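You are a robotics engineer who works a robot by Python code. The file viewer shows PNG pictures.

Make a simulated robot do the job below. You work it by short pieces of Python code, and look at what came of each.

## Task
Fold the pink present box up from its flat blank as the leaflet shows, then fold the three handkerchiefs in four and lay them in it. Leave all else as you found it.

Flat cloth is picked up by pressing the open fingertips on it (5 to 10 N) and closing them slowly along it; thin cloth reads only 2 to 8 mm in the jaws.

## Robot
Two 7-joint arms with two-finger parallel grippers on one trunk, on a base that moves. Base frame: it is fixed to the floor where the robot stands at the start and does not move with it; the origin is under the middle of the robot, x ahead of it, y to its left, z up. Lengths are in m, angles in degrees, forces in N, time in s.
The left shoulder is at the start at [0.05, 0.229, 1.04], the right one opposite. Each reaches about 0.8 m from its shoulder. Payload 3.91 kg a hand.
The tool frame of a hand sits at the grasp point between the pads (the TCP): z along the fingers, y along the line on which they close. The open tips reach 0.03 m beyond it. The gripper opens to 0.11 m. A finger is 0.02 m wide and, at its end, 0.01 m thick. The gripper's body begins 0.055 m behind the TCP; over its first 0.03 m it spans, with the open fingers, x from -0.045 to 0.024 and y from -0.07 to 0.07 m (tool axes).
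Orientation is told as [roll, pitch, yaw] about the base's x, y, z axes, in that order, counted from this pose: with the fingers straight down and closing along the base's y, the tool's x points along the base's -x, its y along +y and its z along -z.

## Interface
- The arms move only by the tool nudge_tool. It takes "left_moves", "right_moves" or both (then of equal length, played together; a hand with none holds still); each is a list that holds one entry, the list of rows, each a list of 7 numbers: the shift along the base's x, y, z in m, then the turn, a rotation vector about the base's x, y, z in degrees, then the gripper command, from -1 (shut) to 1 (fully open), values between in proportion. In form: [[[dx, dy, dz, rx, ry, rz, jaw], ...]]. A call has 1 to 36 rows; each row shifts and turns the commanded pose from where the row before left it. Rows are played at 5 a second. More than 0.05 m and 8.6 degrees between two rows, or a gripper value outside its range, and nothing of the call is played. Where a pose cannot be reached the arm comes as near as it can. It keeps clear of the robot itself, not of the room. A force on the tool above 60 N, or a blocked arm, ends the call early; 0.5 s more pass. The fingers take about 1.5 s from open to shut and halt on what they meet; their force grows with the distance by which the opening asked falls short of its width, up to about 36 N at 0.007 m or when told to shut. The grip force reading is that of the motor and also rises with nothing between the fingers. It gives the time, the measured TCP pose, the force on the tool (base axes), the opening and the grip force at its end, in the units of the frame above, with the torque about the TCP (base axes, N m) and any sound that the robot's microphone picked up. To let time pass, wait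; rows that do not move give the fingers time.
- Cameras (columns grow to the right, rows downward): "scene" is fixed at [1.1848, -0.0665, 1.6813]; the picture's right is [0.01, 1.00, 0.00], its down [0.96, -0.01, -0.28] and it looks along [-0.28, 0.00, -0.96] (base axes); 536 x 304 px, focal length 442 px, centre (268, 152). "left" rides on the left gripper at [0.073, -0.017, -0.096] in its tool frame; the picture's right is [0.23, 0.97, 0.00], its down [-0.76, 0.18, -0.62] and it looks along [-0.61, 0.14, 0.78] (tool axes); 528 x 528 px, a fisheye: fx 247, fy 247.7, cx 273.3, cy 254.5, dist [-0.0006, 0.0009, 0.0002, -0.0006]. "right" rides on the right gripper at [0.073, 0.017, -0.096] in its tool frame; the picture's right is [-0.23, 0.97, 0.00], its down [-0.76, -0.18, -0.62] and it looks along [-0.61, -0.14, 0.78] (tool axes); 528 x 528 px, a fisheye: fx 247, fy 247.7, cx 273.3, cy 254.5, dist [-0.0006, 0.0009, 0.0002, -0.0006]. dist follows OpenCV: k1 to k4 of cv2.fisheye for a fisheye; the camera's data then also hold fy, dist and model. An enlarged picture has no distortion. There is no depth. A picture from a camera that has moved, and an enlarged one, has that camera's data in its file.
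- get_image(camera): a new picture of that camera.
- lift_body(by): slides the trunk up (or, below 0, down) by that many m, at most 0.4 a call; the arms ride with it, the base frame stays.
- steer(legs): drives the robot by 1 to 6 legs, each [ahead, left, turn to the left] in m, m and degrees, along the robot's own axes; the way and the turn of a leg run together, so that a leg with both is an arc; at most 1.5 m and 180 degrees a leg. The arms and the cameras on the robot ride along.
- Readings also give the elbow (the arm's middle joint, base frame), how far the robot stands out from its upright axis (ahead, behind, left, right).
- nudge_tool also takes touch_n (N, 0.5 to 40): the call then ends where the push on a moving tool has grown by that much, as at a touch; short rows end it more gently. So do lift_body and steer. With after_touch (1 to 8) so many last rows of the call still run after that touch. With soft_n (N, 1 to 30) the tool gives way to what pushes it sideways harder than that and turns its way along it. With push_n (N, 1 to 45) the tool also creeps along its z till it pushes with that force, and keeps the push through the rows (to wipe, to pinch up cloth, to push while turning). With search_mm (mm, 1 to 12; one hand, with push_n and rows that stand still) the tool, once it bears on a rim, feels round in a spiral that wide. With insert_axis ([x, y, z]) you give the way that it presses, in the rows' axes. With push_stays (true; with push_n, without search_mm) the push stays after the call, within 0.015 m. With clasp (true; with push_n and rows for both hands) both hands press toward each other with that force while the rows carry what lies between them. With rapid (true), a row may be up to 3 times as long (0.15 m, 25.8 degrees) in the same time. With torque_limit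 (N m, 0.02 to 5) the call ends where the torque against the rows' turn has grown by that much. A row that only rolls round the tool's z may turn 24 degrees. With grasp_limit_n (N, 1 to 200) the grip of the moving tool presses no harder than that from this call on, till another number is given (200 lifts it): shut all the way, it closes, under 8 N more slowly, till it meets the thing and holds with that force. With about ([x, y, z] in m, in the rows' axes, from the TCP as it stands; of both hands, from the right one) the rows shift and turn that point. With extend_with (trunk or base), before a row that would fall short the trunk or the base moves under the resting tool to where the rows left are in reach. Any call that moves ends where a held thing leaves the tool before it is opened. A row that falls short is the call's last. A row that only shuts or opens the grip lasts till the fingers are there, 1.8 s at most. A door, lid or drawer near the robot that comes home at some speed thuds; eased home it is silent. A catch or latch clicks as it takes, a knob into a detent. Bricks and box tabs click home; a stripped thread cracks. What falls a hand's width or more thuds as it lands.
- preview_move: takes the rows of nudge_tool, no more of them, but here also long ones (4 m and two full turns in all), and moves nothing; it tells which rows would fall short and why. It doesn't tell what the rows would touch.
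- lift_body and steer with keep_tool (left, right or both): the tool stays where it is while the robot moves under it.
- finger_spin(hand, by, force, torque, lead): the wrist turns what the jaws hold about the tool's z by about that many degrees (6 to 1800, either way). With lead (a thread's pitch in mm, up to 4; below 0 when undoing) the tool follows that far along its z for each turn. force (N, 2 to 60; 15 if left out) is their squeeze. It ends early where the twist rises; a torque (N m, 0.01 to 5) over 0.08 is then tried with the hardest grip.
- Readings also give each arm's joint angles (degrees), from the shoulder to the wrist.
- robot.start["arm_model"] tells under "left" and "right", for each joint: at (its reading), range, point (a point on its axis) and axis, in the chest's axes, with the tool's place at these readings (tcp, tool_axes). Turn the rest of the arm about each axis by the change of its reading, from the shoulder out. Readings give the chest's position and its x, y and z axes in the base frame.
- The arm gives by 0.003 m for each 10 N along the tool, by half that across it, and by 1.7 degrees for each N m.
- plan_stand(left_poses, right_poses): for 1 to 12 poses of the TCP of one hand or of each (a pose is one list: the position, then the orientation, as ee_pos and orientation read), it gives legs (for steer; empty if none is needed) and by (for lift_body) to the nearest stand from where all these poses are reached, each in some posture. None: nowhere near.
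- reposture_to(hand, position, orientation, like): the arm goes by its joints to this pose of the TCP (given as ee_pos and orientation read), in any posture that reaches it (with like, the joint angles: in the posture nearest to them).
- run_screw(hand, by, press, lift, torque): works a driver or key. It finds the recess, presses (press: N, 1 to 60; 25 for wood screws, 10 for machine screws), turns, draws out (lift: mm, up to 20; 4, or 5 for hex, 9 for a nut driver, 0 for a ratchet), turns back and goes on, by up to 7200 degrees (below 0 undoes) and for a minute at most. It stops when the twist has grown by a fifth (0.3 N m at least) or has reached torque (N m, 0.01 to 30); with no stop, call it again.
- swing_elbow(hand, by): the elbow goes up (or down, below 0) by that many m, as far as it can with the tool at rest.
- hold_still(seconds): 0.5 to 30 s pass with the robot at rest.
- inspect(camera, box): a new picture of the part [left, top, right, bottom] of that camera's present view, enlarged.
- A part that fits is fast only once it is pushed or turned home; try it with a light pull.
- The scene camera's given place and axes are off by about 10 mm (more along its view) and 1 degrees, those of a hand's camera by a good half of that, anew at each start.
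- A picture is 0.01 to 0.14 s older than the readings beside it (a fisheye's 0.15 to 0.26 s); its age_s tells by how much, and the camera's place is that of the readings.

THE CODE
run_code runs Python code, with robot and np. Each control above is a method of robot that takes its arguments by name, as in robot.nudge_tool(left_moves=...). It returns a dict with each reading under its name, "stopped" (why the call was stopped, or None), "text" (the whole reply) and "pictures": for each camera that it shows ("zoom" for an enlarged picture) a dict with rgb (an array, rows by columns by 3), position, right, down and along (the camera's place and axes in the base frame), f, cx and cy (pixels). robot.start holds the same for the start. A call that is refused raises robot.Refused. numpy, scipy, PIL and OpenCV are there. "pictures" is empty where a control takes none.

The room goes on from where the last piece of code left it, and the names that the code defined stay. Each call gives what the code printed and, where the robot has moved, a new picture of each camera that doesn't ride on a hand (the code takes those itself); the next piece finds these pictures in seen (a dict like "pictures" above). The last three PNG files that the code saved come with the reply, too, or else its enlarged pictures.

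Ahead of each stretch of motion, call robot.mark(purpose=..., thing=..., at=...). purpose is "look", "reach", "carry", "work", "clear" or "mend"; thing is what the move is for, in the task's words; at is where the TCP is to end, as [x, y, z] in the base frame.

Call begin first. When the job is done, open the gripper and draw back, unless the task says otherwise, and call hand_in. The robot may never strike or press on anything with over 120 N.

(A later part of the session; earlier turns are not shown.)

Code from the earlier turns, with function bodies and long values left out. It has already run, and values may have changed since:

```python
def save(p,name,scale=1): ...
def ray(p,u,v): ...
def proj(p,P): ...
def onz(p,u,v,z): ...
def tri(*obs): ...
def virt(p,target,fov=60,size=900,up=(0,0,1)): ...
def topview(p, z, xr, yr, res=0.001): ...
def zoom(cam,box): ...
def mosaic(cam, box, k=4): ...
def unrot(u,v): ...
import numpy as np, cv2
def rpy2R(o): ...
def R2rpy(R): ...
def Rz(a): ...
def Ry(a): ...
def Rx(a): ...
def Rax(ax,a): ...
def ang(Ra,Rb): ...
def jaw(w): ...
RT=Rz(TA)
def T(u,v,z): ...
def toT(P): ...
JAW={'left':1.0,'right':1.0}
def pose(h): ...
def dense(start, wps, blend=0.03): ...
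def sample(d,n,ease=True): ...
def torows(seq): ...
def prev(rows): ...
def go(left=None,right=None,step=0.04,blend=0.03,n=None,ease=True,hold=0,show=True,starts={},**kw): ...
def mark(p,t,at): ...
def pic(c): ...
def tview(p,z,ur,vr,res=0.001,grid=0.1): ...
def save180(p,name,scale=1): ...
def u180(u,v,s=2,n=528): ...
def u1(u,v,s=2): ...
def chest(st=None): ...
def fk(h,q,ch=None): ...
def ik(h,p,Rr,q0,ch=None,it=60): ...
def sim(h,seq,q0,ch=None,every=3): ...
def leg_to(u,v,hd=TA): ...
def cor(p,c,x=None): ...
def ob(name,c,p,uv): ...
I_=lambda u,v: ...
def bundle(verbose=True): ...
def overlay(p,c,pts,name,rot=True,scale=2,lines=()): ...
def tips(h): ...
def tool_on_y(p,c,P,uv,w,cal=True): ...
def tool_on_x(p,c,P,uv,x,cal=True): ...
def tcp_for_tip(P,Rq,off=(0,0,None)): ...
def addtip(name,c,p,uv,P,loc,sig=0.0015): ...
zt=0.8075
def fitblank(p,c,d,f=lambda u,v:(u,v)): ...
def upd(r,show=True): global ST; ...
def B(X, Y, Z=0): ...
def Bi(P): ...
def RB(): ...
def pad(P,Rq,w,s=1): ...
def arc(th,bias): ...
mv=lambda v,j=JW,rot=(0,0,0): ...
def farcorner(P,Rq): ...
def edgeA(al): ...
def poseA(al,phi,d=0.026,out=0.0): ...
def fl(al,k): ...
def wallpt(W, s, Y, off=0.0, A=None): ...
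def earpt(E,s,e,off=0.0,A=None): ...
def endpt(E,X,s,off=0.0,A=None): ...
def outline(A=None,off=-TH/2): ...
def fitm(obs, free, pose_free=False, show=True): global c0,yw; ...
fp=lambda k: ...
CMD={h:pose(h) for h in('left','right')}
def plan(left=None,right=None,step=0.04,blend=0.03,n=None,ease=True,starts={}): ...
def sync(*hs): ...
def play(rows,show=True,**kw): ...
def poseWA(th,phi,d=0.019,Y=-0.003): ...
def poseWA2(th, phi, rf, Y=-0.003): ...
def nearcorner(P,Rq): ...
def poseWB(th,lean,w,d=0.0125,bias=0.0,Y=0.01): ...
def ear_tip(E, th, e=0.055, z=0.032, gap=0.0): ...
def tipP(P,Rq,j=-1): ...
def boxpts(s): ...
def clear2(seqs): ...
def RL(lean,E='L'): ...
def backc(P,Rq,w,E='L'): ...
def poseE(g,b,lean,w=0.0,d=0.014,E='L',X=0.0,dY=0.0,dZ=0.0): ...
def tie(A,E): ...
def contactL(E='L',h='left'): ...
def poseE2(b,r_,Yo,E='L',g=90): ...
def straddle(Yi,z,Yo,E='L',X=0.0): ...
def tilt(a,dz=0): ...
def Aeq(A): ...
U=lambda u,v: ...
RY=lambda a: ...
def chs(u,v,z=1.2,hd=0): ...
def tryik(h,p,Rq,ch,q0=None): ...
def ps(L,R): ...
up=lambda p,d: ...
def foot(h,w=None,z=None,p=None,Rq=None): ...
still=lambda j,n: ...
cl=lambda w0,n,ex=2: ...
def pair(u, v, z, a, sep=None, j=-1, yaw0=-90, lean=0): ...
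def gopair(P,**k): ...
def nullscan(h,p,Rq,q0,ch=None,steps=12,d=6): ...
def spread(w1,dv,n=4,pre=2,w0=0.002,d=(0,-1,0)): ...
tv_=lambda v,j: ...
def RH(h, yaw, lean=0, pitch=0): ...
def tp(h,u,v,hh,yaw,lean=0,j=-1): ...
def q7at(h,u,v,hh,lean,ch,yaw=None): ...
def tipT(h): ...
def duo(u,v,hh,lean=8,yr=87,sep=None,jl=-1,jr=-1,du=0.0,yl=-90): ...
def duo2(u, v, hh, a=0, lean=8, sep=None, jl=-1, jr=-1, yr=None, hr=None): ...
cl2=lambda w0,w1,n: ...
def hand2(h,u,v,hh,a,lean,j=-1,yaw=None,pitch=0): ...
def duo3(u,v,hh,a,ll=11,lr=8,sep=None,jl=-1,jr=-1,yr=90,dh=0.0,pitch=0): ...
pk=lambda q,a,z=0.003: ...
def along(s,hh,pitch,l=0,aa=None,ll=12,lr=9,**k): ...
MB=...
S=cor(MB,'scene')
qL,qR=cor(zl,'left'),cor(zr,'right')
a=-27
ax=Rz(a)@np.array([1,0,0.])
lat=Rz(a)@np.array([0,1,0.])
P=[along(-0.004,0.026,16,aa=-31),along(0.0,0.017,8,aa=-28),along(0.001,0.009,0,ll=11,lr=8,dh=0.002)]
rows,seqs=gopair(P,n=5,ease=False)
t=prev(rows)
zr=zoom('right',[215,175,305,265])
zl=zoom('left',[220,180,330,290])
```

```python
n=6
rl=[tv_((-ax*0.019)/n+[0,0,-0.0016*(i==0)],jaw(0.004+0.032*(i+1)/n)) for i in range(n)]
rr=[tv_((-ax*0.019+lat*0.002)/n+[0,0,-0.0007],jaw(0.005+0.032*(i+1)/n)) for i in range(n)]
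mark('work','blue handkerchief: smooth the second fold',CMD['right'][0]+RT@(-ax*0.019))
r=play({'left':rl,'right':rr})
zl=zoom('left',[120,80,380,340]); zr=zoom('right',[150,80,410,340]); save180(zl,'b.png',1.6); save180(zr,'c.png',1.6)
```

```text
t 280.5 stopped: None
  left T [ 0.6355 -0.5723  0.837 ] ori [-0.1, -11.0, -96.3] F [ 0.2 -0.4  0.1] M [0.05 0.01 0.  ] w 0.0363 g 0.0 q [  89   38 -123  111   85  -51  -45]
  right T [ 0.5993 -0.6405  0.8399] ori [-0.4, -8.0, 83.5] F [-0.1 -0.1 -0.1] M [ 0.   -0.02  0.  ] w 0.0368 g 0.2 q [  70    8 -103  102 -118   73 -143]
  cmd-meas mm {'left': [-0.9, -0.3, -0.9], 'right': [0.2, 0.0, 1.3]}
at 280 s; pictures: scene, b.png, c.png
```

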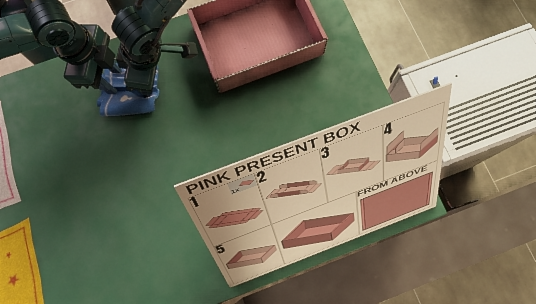

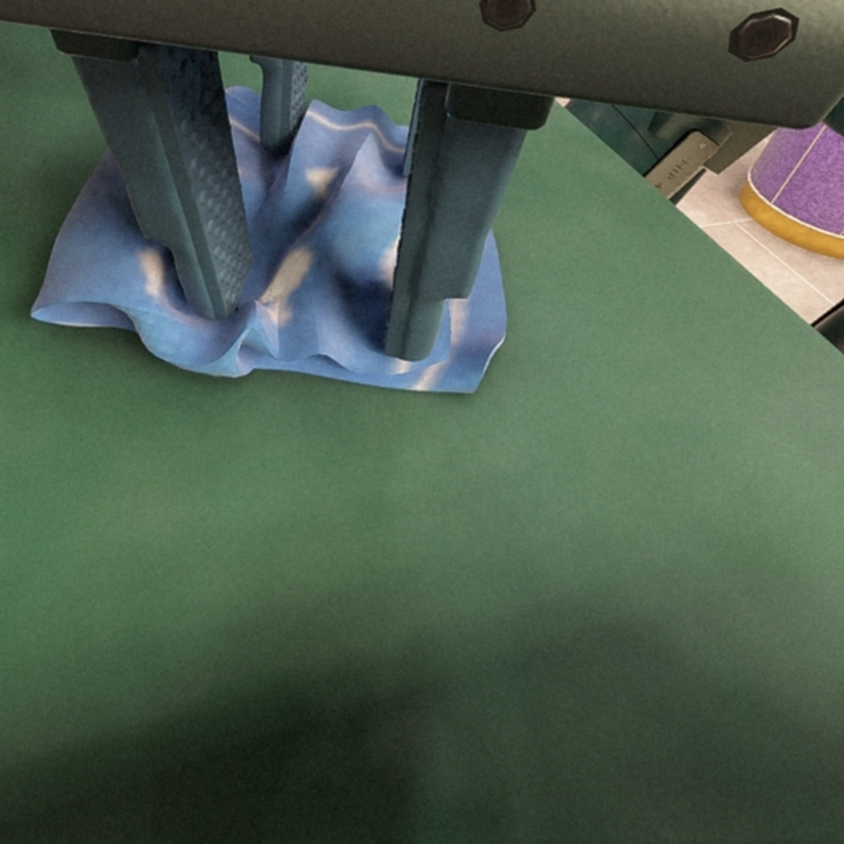

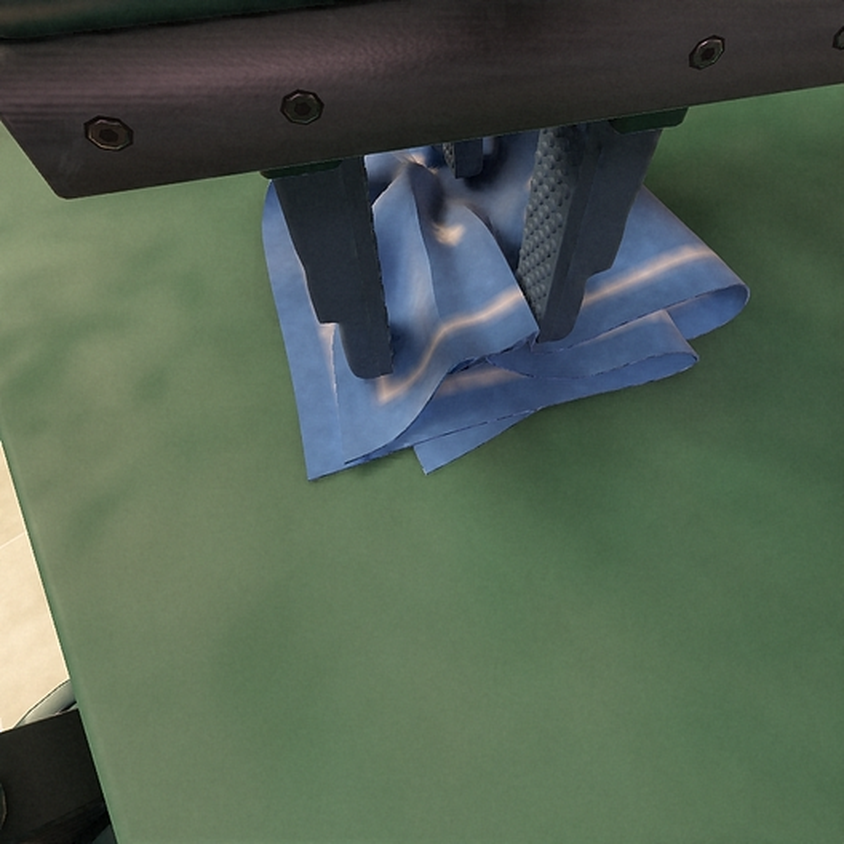

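```python
rl=[tv_(-ax*0.002+[0,0,-0.0018],jaw(0.039)),tv_(-ax*0.003,jaw(0.044)),tv_(-ax*0.003,jaw(0.049))]
rr=[tv_(-ax*0.002+[0,0,-0.0018],jaw(0.040)),tv_(-ax*0.0025,jaw(0.044)),tv_(-ax*0.0025,jaw(0.048))]
r=play({'left':rl,'right':rr})
zl=zoom('left',[120,80,380,340]); zr=zoom('right',[150,80,410,340]); save180(zl,'b.png',1.6); save180(zr,'c.png',1.6)
```

```text
t 281.5 stopped: None
  left T [ 0.6284 -0.5692  0.8347] ori [0.0, -10.9, -96.3] F [ 0.9 -0.2  2.6] M [ 0.03 -0.03  0.  ] w 0.0488 g 0.5 q [  88   39 -124  112   83  -50  -44]
  right T [ 0.5926 -0.6381  0.8382] ori [-0.5, -8.0, 83.5] F [0.2 0.2 1.1] M [-0.05 -0.06  0.  ] w 0.0478 g 0.0 q [  70    8 -104  103 -119   73 -142]
  cmd-meas mm {'left': [-0.9, 0.2, -0.4], 'right': [0.6, 0.8, 1.2]}
at 281 s; pictures: scene, b.png, c.png
```

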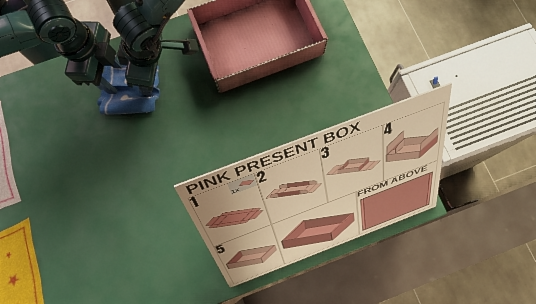

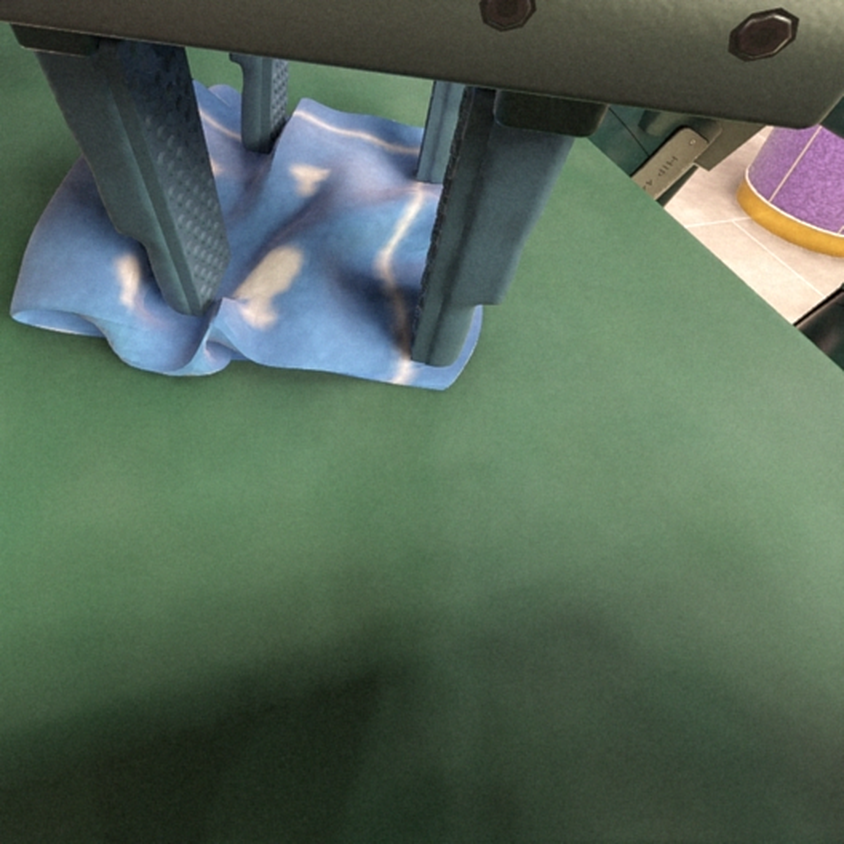

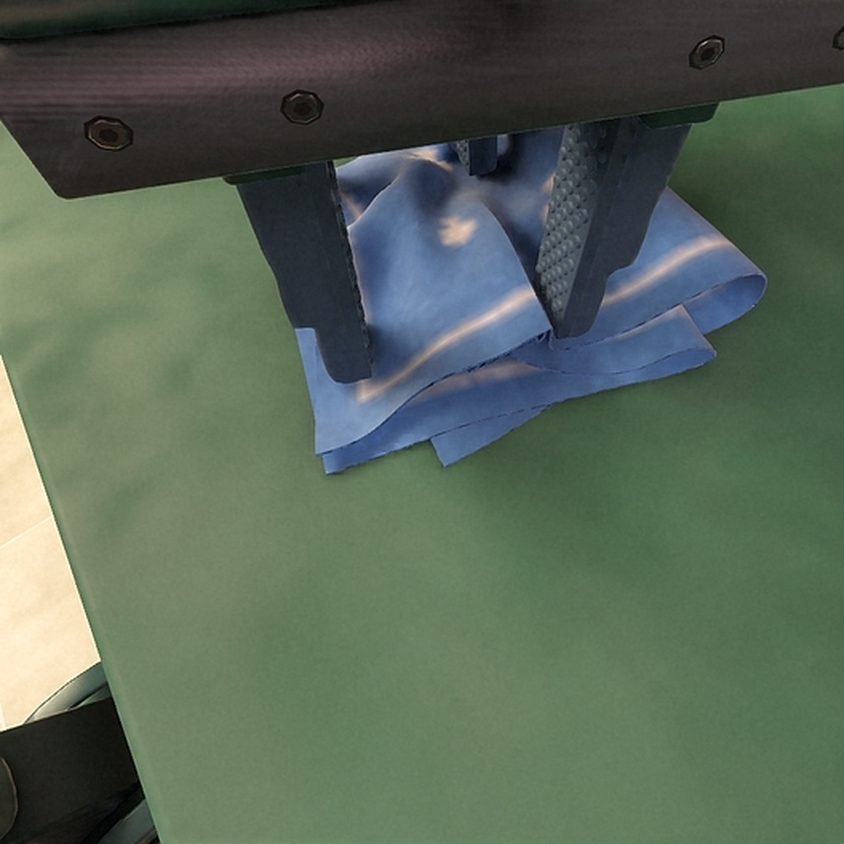

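```python
sync(); tl,tr=tipT('left'),tipT('right'); W3=0.040
a=-24; ax=Rz(a)@np.array([1,0,0.]); lat=Rz(a)@np.array([0,1,0.])
sp=np.array([0.682,-0.636,0]); g=sp-ax*0.015
wl=[hand2('left',tl[0],tl[1]+0.003,0.035,-27,11,JAW['left']),hand2('left',tl[0]+0.01,tl[1]-0.008,0.055,-26,8,jaw(0.046)),hand2('left',g[0],g[1],0.05,a,0,jaw(W3))]
wr=[hand2('right',tr[0],tr[1]-0.004,0.04,-27,9,JAW['right']),hand2('right',tr[0]-0.01,tr[1]-0.09,0.09,-32,7,jaw(0.04)),hand2('right',0.585,-0.86,0.12,-80,0,jaw(0.036))]
rows,seqs=plan(wl,wr,step=0.04); t=prev(rows); print(len(rows['left']),clear2(seqs).round(3),t)
if 'every row' in t and clear2(seqs).min()>0.008:
    mark('reach','blue handkerchief: folded spine',T(g[0],g[1],0.836))
    r=play(rows); sync()
    zl=zoom('left',[100,60,400,360]); overlay(zl,'left',[],'b.png',scale=1.6,lines=foot('left',z=zt+0.003))
    MB=mosaic('scene',[30,20,200,180],5); save(MB,'a.png'); pr=pic('right'); save180(pr,'c.png',2)
```

```text
13 [0.007 0.014 0.024 0.054 0.082 0.1   0.107 0.114 0.115 0.116 0.118 0.121 0.123 0.125] every row is in reach
at 281 s; pictures: scene
```

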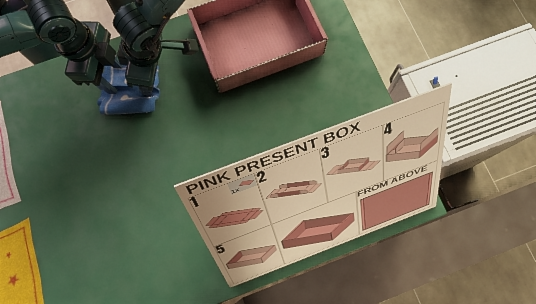

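```python
mark('reach','blue handkerchief: folded spine',T(g[0],g[1],0.836))
r=play(rows); sync()
zl=zoom('left',[100,60,400,360]); overlay(zl,'left',[],'b.png',scale=1.6,lines=foot('left',z=zt+0.003))
MB=mosaic('scene',[30,20,200,180],5); save(MB,'a.png'); pr=pic('right'); save180(pr,'c.png',2)
```

```text
t 284.5 stopped: None
  left T [ 0.6683 -0.6298  0.8826] ori [-0.4, -0.1, -93.9] F [ 0.1  0.3 -0.2] M [-0.04  0.01  0.01] w 0.0398 g 0.0 q [  95   23 -119  105   87  -63  -32]
  right T [ 0.5855 -0.8602  0.9525] ori [0.2, 0.0, 30.0] F [-0.2  0.2 -0.1] M [-0.04 -0.02  0.  ] w 0.0352 g 0.1 q [  80   50  -92  133 -101   87 -106]
  cmd-meas mm {'left': [-0.0, -0.1, -0.1], 'right': [-0.5, 0.2, 0.0]}
at 284 s; pictures: scene, b.png, a.png, c.png
```

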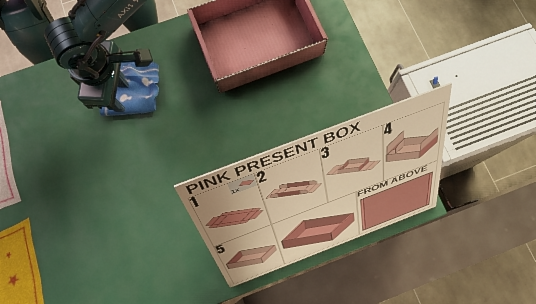

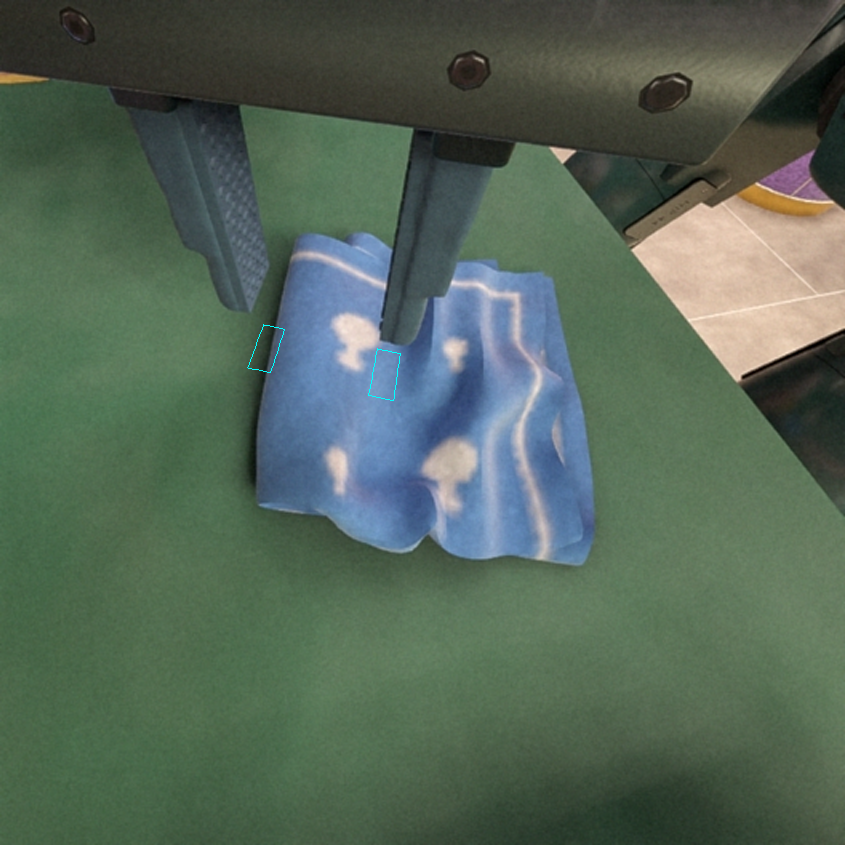

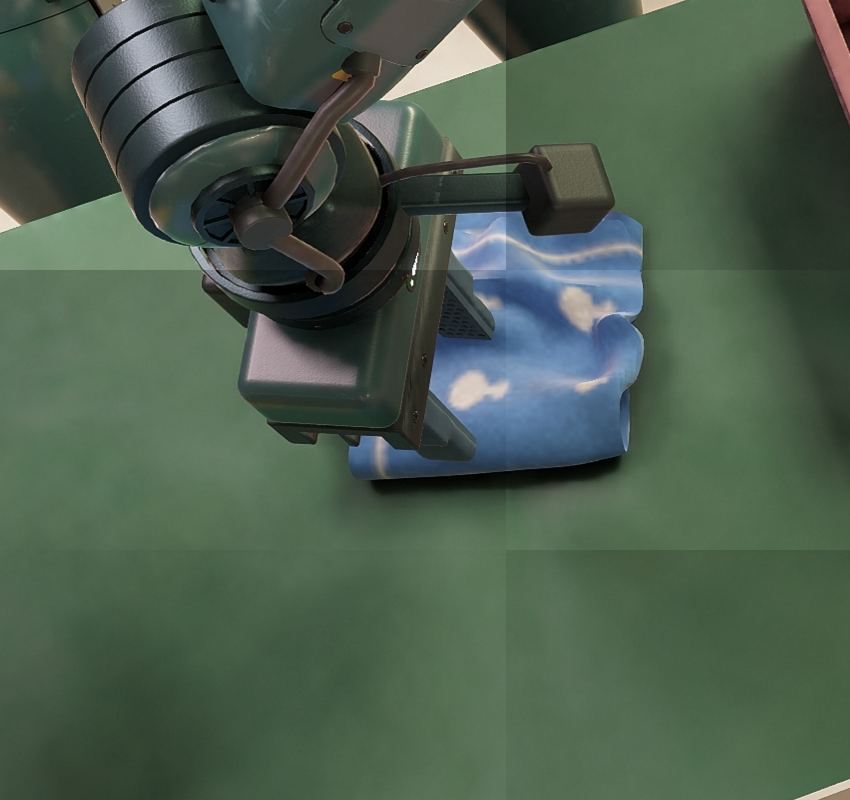

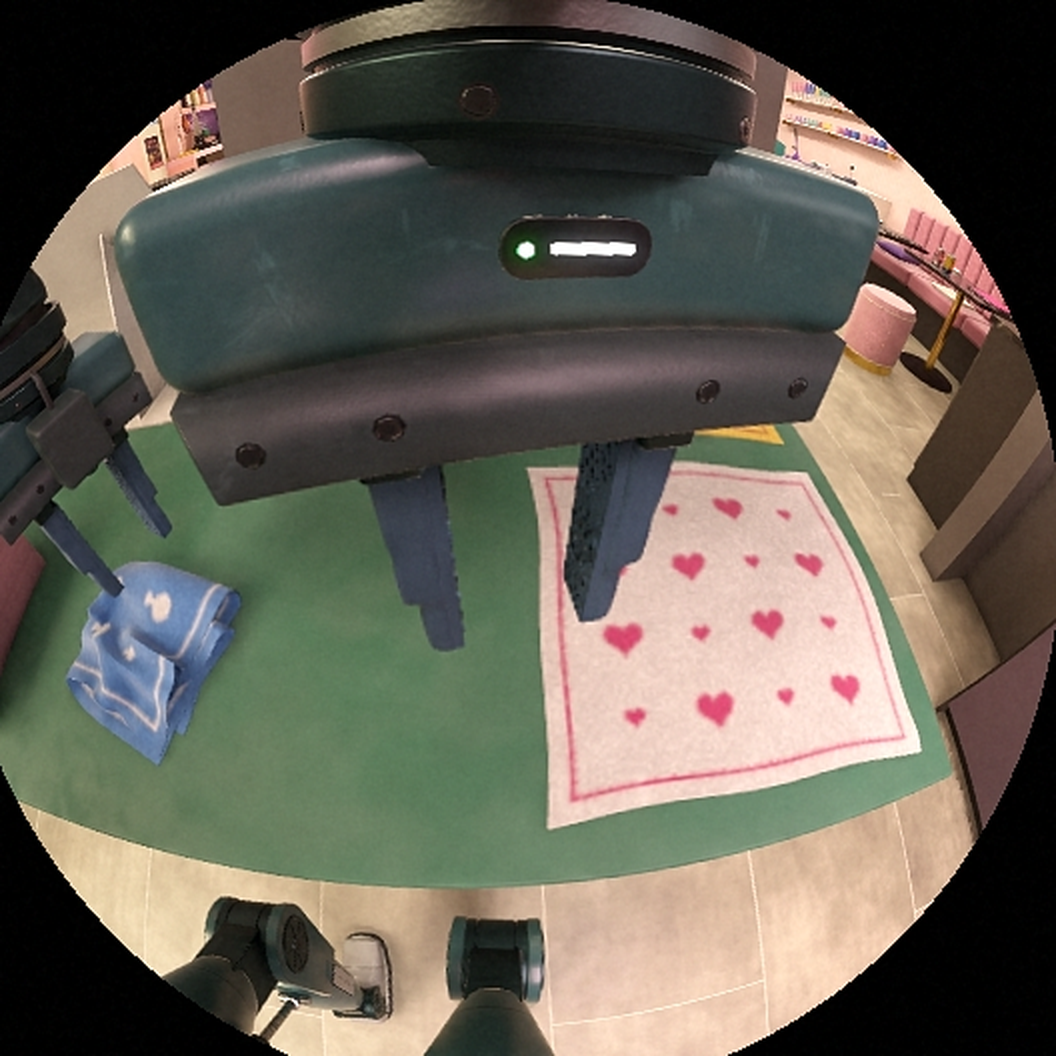

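```python
S=cor(MB,'scene'); print([pk(S,a_,z) for a_,z in(((351,470),0.014),((627,452),0.014),((480,476),0.014),((641,222),0.006))])
W3=0.044; g2=tipT('left')+ax*0.004+lat*0.006
wl=[hand2('left',g2[0],g2[1],0.036,a,0,jaw(W3),pitch=3),hand2('left',g2[0],g2[1],0.009,a,0,jaw(W3),pitch=4.5)]
mark('reach','blue handkerchief: folded spine',wl[-1][0])
r=go(wl,n=4,show=False)
mark('work','blue handkerchief: pinch the spine',wl[-1][0])
r=play({'left':still(jaw(W3),4)},push_n=6)
zl=zoom('left',[130,100,400,370]); save180(zl,'b.png',1.6); zr=zoom('right',[380,130,520,270]); save180(zr,'c.png',1.6)
```

```text
[array([ 0.6646, -0.6822]), array([ 0.6976, -0.5751]), array([ 0.686 , -0.6339]), array([ 0.5973, -0.5406])]
t 287.0 stopped: None
  left T [ 0.6754 -0.6262  0.8335] ori [-4.0, 0.2, -93.5] F [-0.2  0.6  1.9] M [-0.02 -0.02  0.02] w 0.0426 g 0.2 q [  89   20 -122   97   88  -61  -37]
  right T [ 0.5855 -0.8597  0.9525] ori [0.2, 0.0, 30.1] F [-0.3  0.1  0. ] M [-0.02 -0.02  0.  ] w 0.0352 g 0.0 q [  80   50  -92  133 -101   87 -106]
  cmd-meas mm {'left': [0.0, 0.0, 0.0], 'right': [0.0, 0.0, 0.0]}
at 287 s; pictures: scene, b.png, c.png
```

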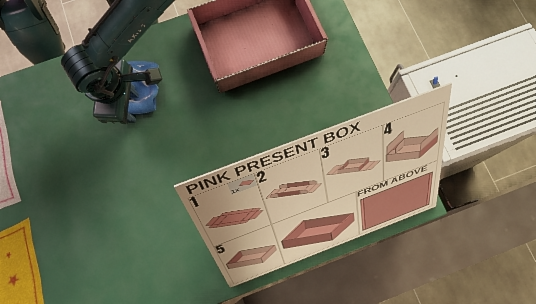

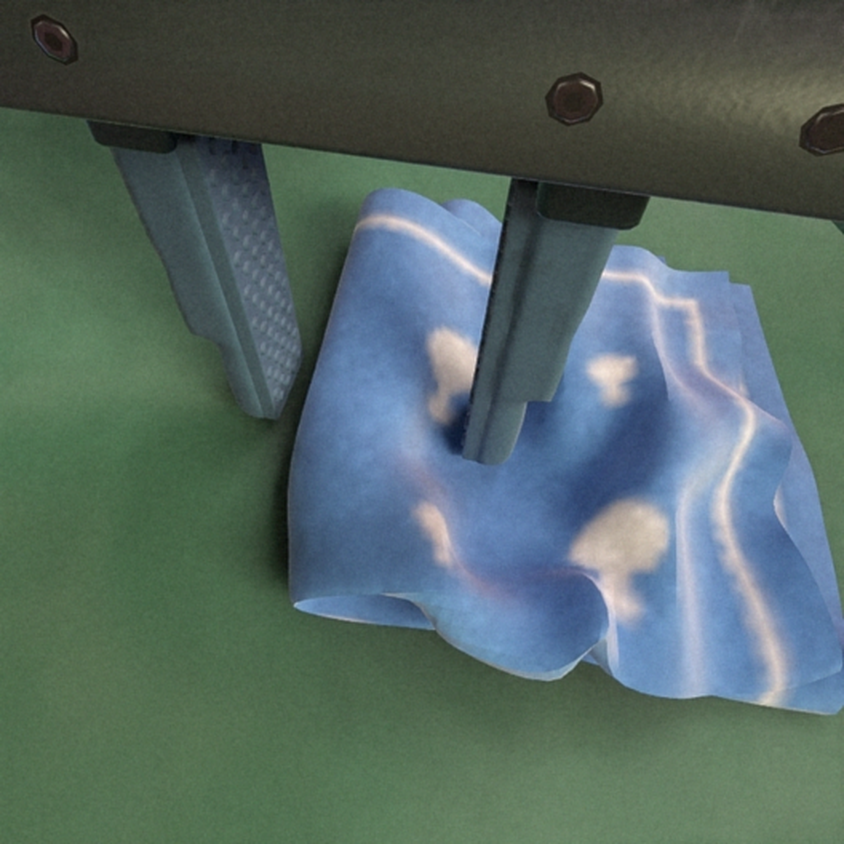

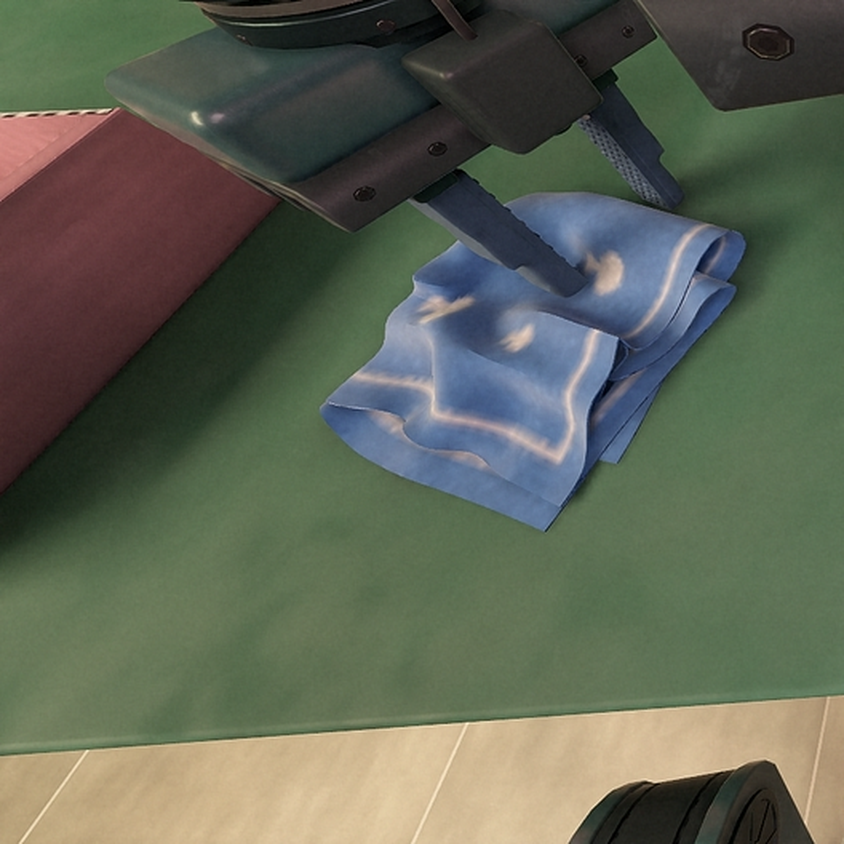

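```python
r=play({'left':still(jaw(W3),2)+cl2(W3,0.018,5)},push_n=6,grasp_limit_n=30)
zl=zoom('left',[130,100,400,370]); save180(zl,'b.png',1.6); zr=zoom('right',[380,130,520,270]); save180(zr,'c.png',1.6)
```

```text
t 289.3 stopped: None
  left T [ 0.6754 -0.6262  0.833 ] ori [-4.2, 0.0, -93.5] F [1.  0.6 4.5] M [0.   0.03 0.  ] w 0.003 g 18.6 q [  89   20 -121   97   88  -61  -37]
  right T [ 0.5855 -0.8598  0.9524] ori [0.2, 0.0, 30.1] F [-0.   0.2  0.2] M [-0.03  0.01  0.01] w 0.0352 g 0.1 q [  80   50  -92  133 -101   87 -106]
  cmd-meas mm {'left': [0.0, 0.0, 0.0], 'right': [0.0, 0.0, 0.0]}
at 289 s; pictures: scene, b.png, c.png
```

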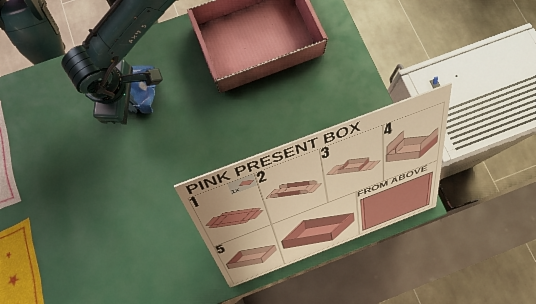

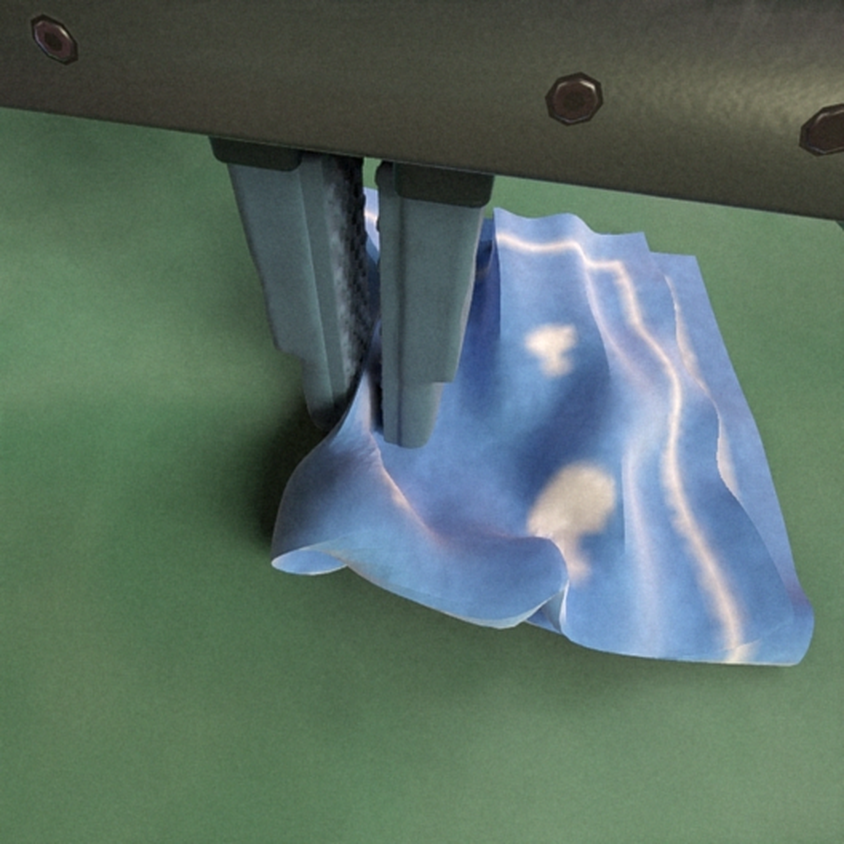

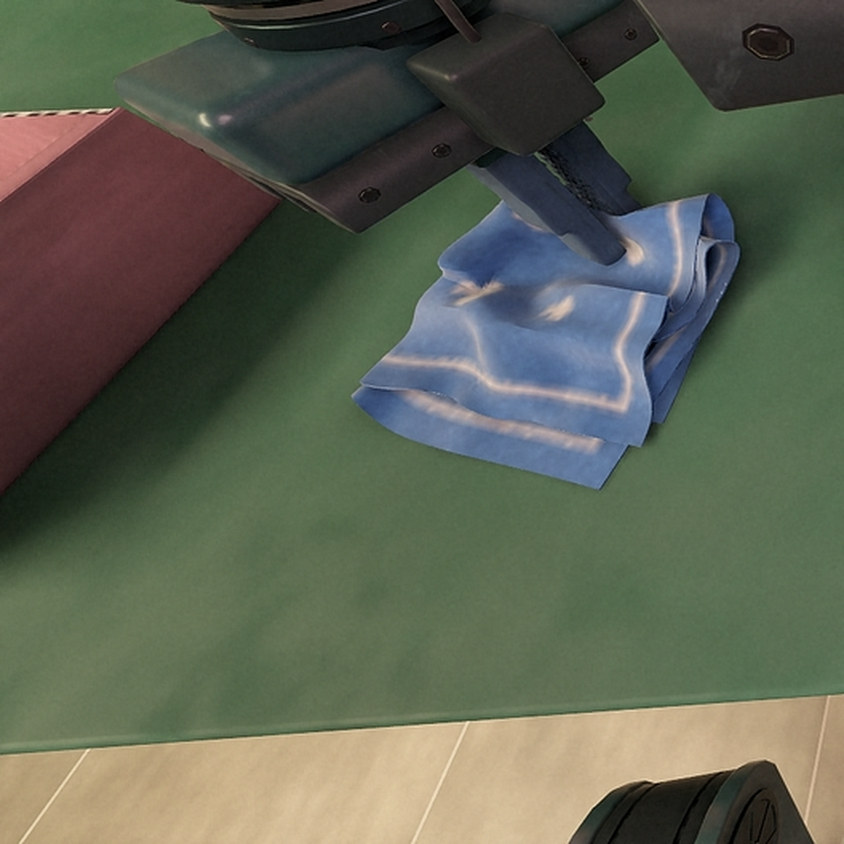

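```python
sync(); tl=tipT('left')
wl=[hand2('left',tl[0]+0.003,tl[1],0.05,a+5,0,-1,pitch=4)]
mark('carry','blue handkerchief',T(0.617,-0.335,0.845))
r=go(wl,n=5); sync()
zl=zoom('left',[130,100,400,370]); save180(zl,'b.png',1.6); zr=zoom('right',[380,130,520,270]); save180(zr,'c.png',1.6)
MB=mosaic('scene',[30,20,200,180],5); save(MB,'a.png')
```

```text
t 290.7 stopped: None
  left T [ 0.6774 -0.6255  0.8805] ori [-4.2, -0.1, -88.9] F [ 0.1 -0.  -0.3] M [0.01 0.04 0.  ] w 0.0025 g 36.3 q [  93   22 -118  101   92  -65  -33]
  right T [ 0.5856 -0.8598  0.9525] ori [0.2, 0.0, 30.1] F [ 0.   0.  -0.1] M [-0.02  0.02  0.  ] w 0.0352 g 0.1 q [  80   50  -92  133 -101   87 -106]
  cmd-meas mm {'left': [1.0, -0.6, 1.9], 'right': [-0.1, -0.1, -0.1]}
at 291 s; pictures: scene, b.png, c.png, a.png
```

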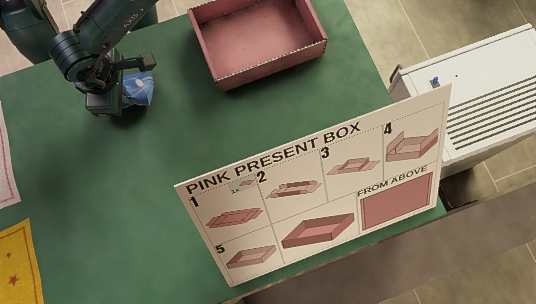

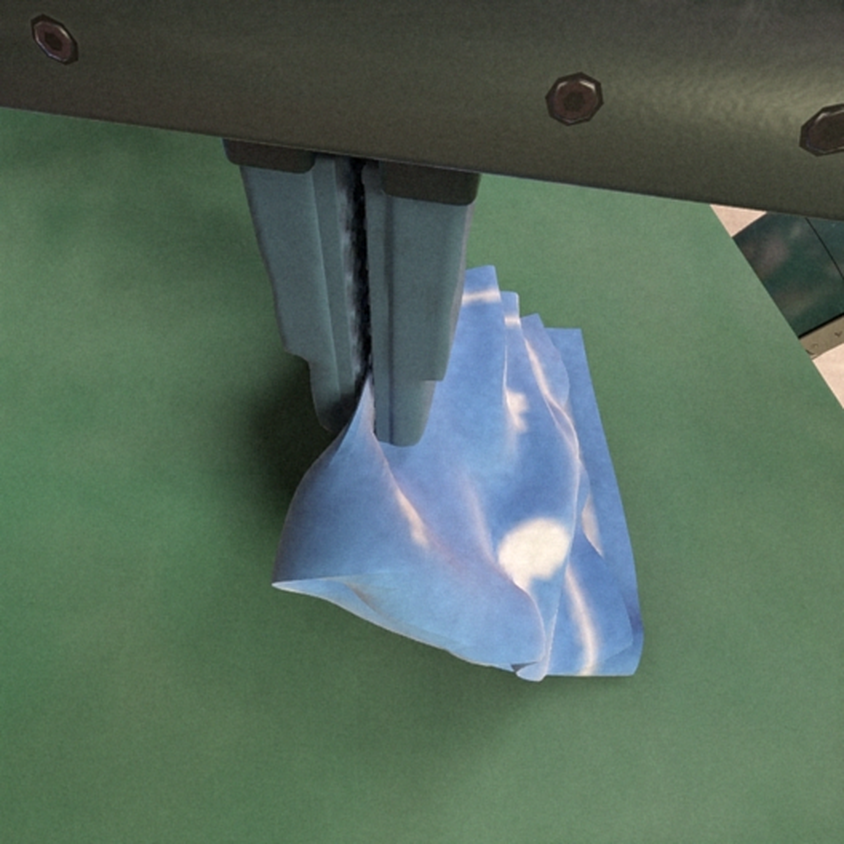

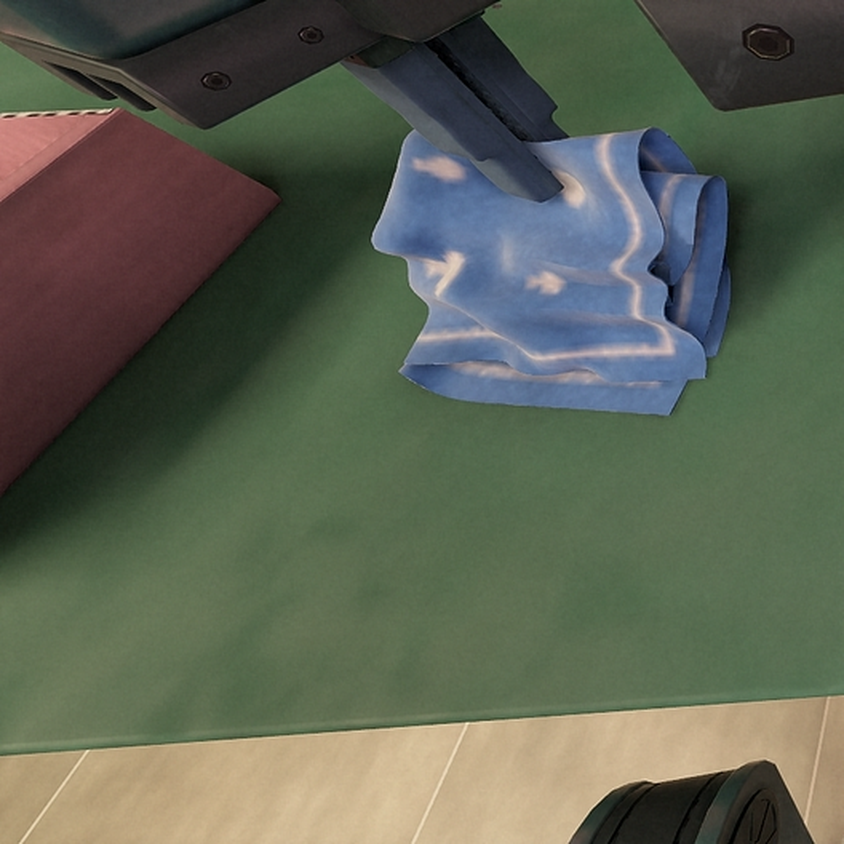

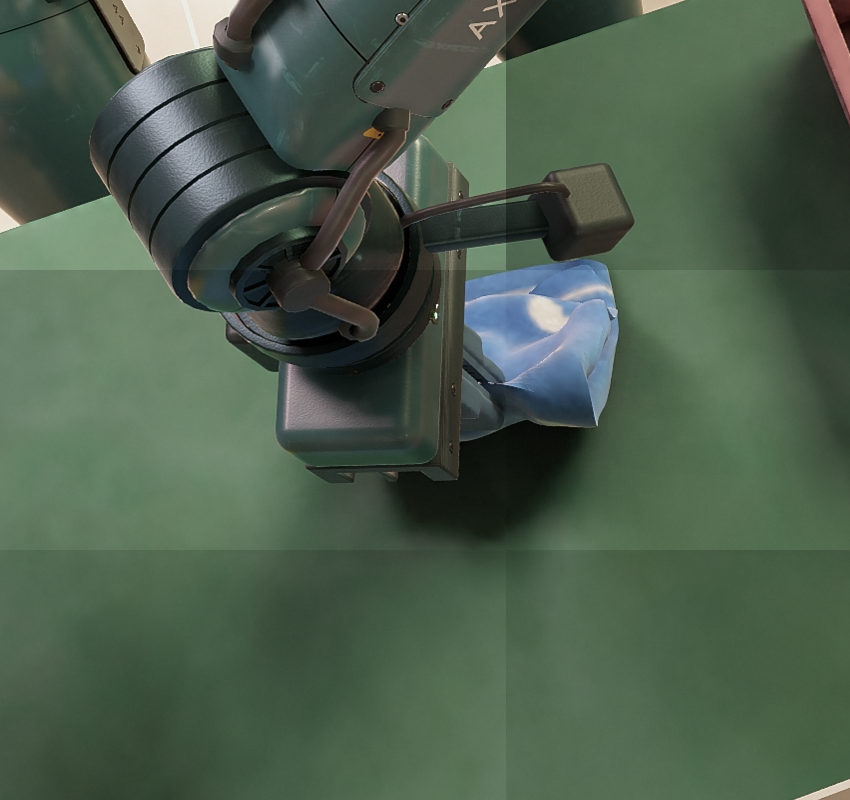

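```python
tl=tipT('left')
wl=[hand2('left',tl[0]-0.002,tl[1]+0.01,0.12,0,0,-1,pitch=4),hand2('left',0.645,-0.54,0.19,40,0,-1,pitch=3),hand2('left',0.622,-0.42,0.19,80,0,-1),hand2('left',0.619,-0.375,0.165,91,0,-1)]
rows,seqs=plan(wl,step=0.035,blend=0.05); t=prev(rows); print(len(rows['left']),t)
if 'every row' in t:
    mark('carry','blue handkerchief',T(0.617,-0.335,0.845))
    r=play(rows)
    pl=pic('left'); save180(pl,'b.png',2); MB=mosaic('scene',[150,0,340,110],5); save(MB,'a.png'); zr=zoom('right',[420,150,527,300]); save180(zr,'c.png',1.6)
```

```text
21 every row is in reach
t 295.5 stopped: None
  left T [ 0.6196 -0.3754  0.9968] ori [0.0, 0.0, 21.5] F [-0.  -0.1 -0.1] M [ 0.01 -0.   -0.02] w 0.0025 g 36.1 q [ 119   78 -124  126   92  -82   48]
  right T [ 0.5856 -0.86    0.952 ] ori [0.2, 0.0, 30.1] F [0.  0.1 0.1] M [-0.02  0.02  0.  ] w 0.0352 g 0.0 q [  80   50  -92  133 -101   87 -106]
  cmd-meas mm {'left': [-0.6, 0.4, 0.7], 'right': [-0.0, 0.2, 0.5]}
at 296 s; pictures: scene, b.png, a.png, c.png
```

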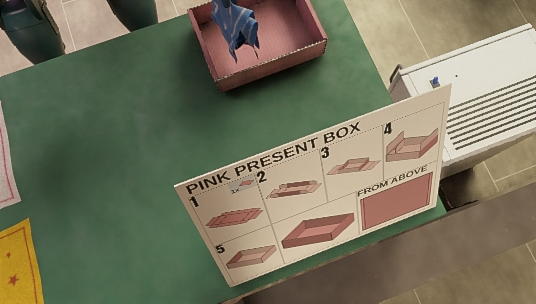

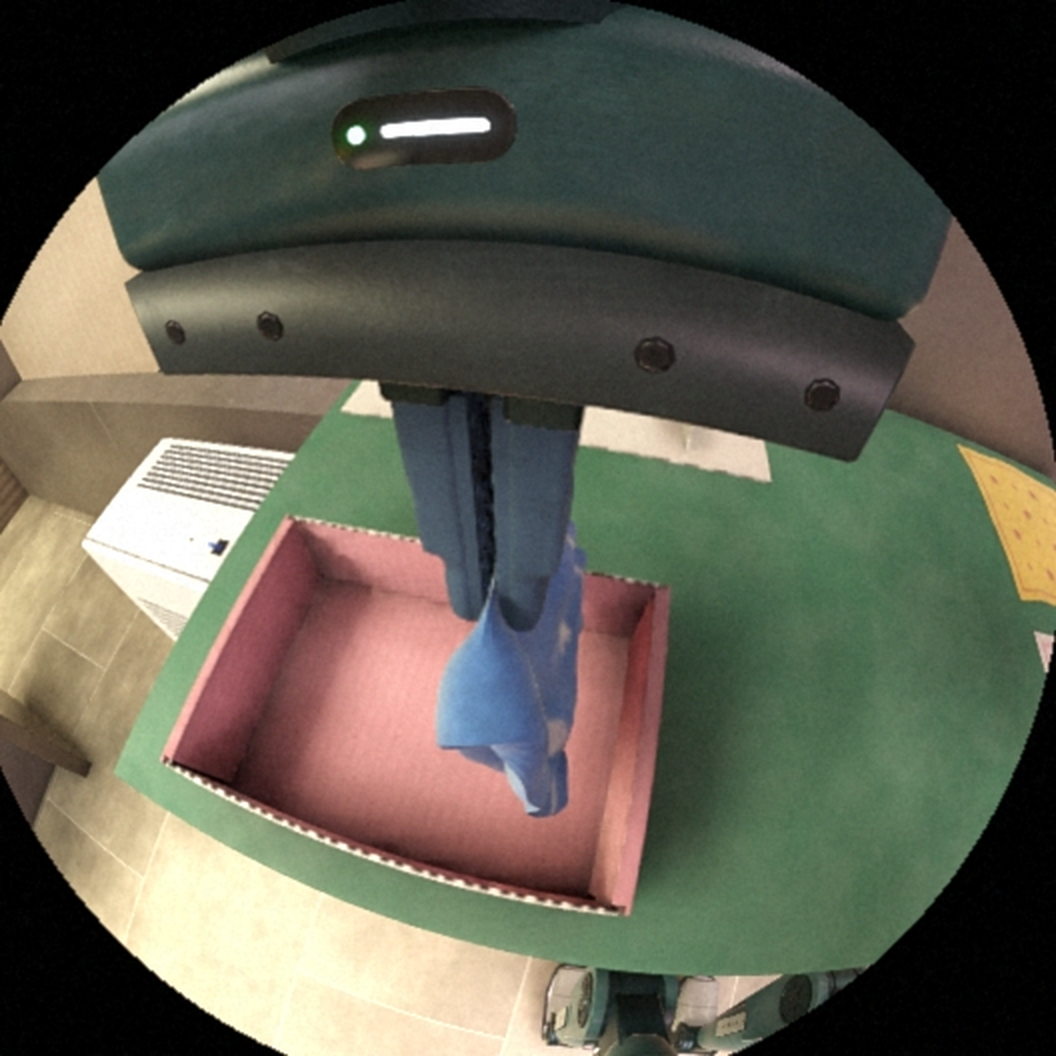

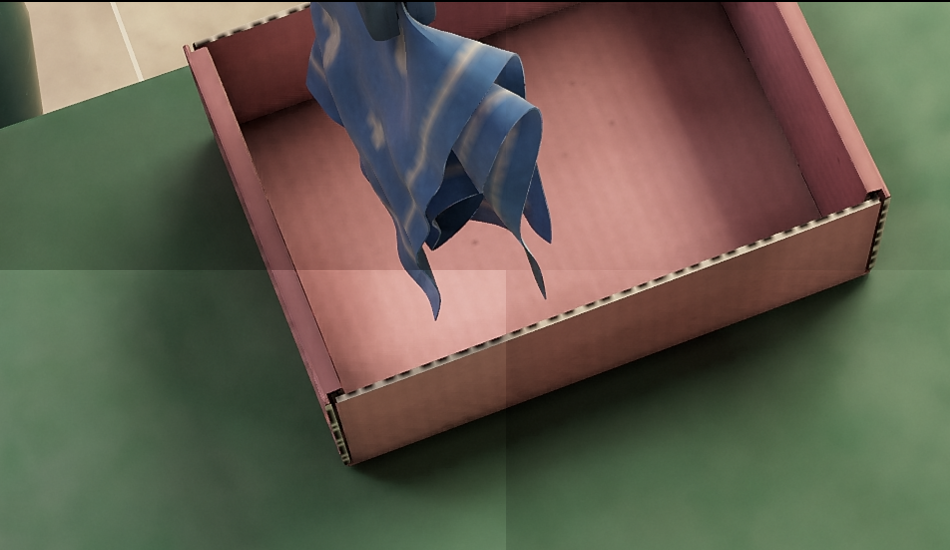

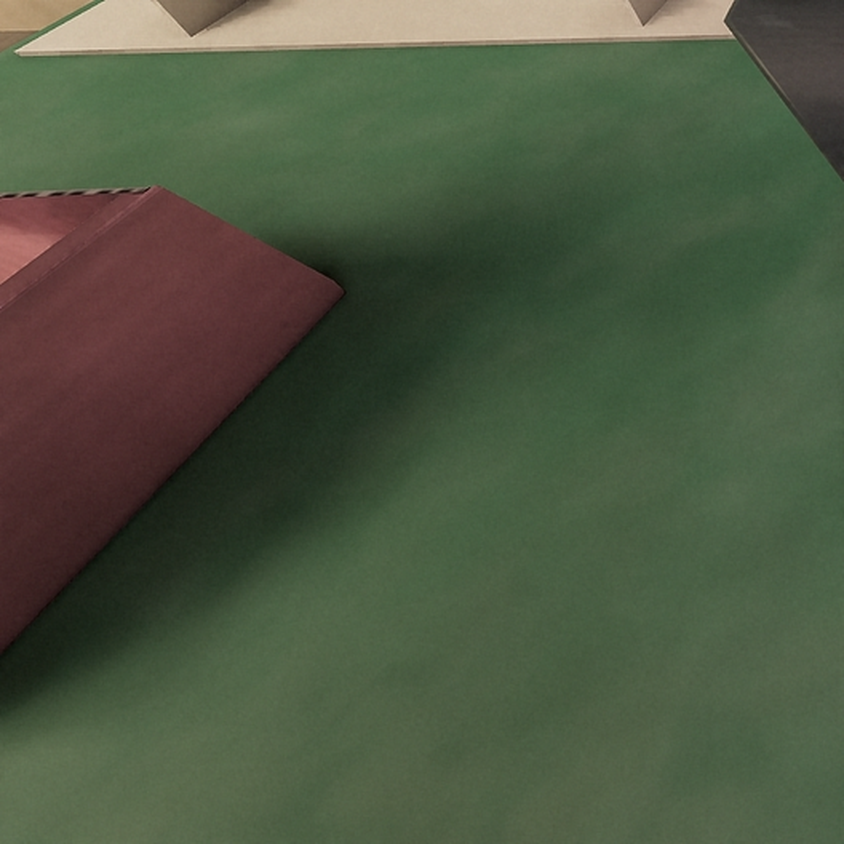

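```python
zs=zoom('scene',[200,0,280,70]); save(zs,'a.png',2.4); zl=zoom('left',[210,90,330,280]); save180(zl,'b.png',1.8)
S=cor(MB,'scene')
for nm,a_ in(('T1',(437,318)),('B2',(545,297)),('B1',(550,242)),('T2',(435,248)),('spine end',(508,52))):
    print(nm,[ (toT(onz(S,*a_,zt+z))[:2].round(3).tolist(),z) for z in(0.05,0.07,0.09,0.14)])
```

```text
T1 [([0.678, -0.388], 0.05), ([0.688, -0.39], 0.07), ([0.698, -0.392], 0.09), ([0.723, -0.396], 0.14)]
B2 [([0.685, -0.345], 0.05), ([0.695, -0.348], 0.07), ([0.704, -0.35], 0.09), ([0.729, -0.358], 0.14)]
B1 [([0.663, -0.334], 0.05), ([0.673, -0.337], 0.07), ([0.683, -0.341], 0.09), ([0.709, -0.349], 0.14)]
T2 [([0.648, -0.378], 0.05), ([0.659, -0.38], 0.07), ([0.67, -0.383], 0.09), ([0.696, -0.388], 0.14)]
spine end [([0.575, -0.32], 0.05), ([0.588, -0.324], 0.07), ([0.6, -0.327], 0.09), ([0.631, -0.336], 0.14)]
at 296 s; pictures: a.png, b.png
```

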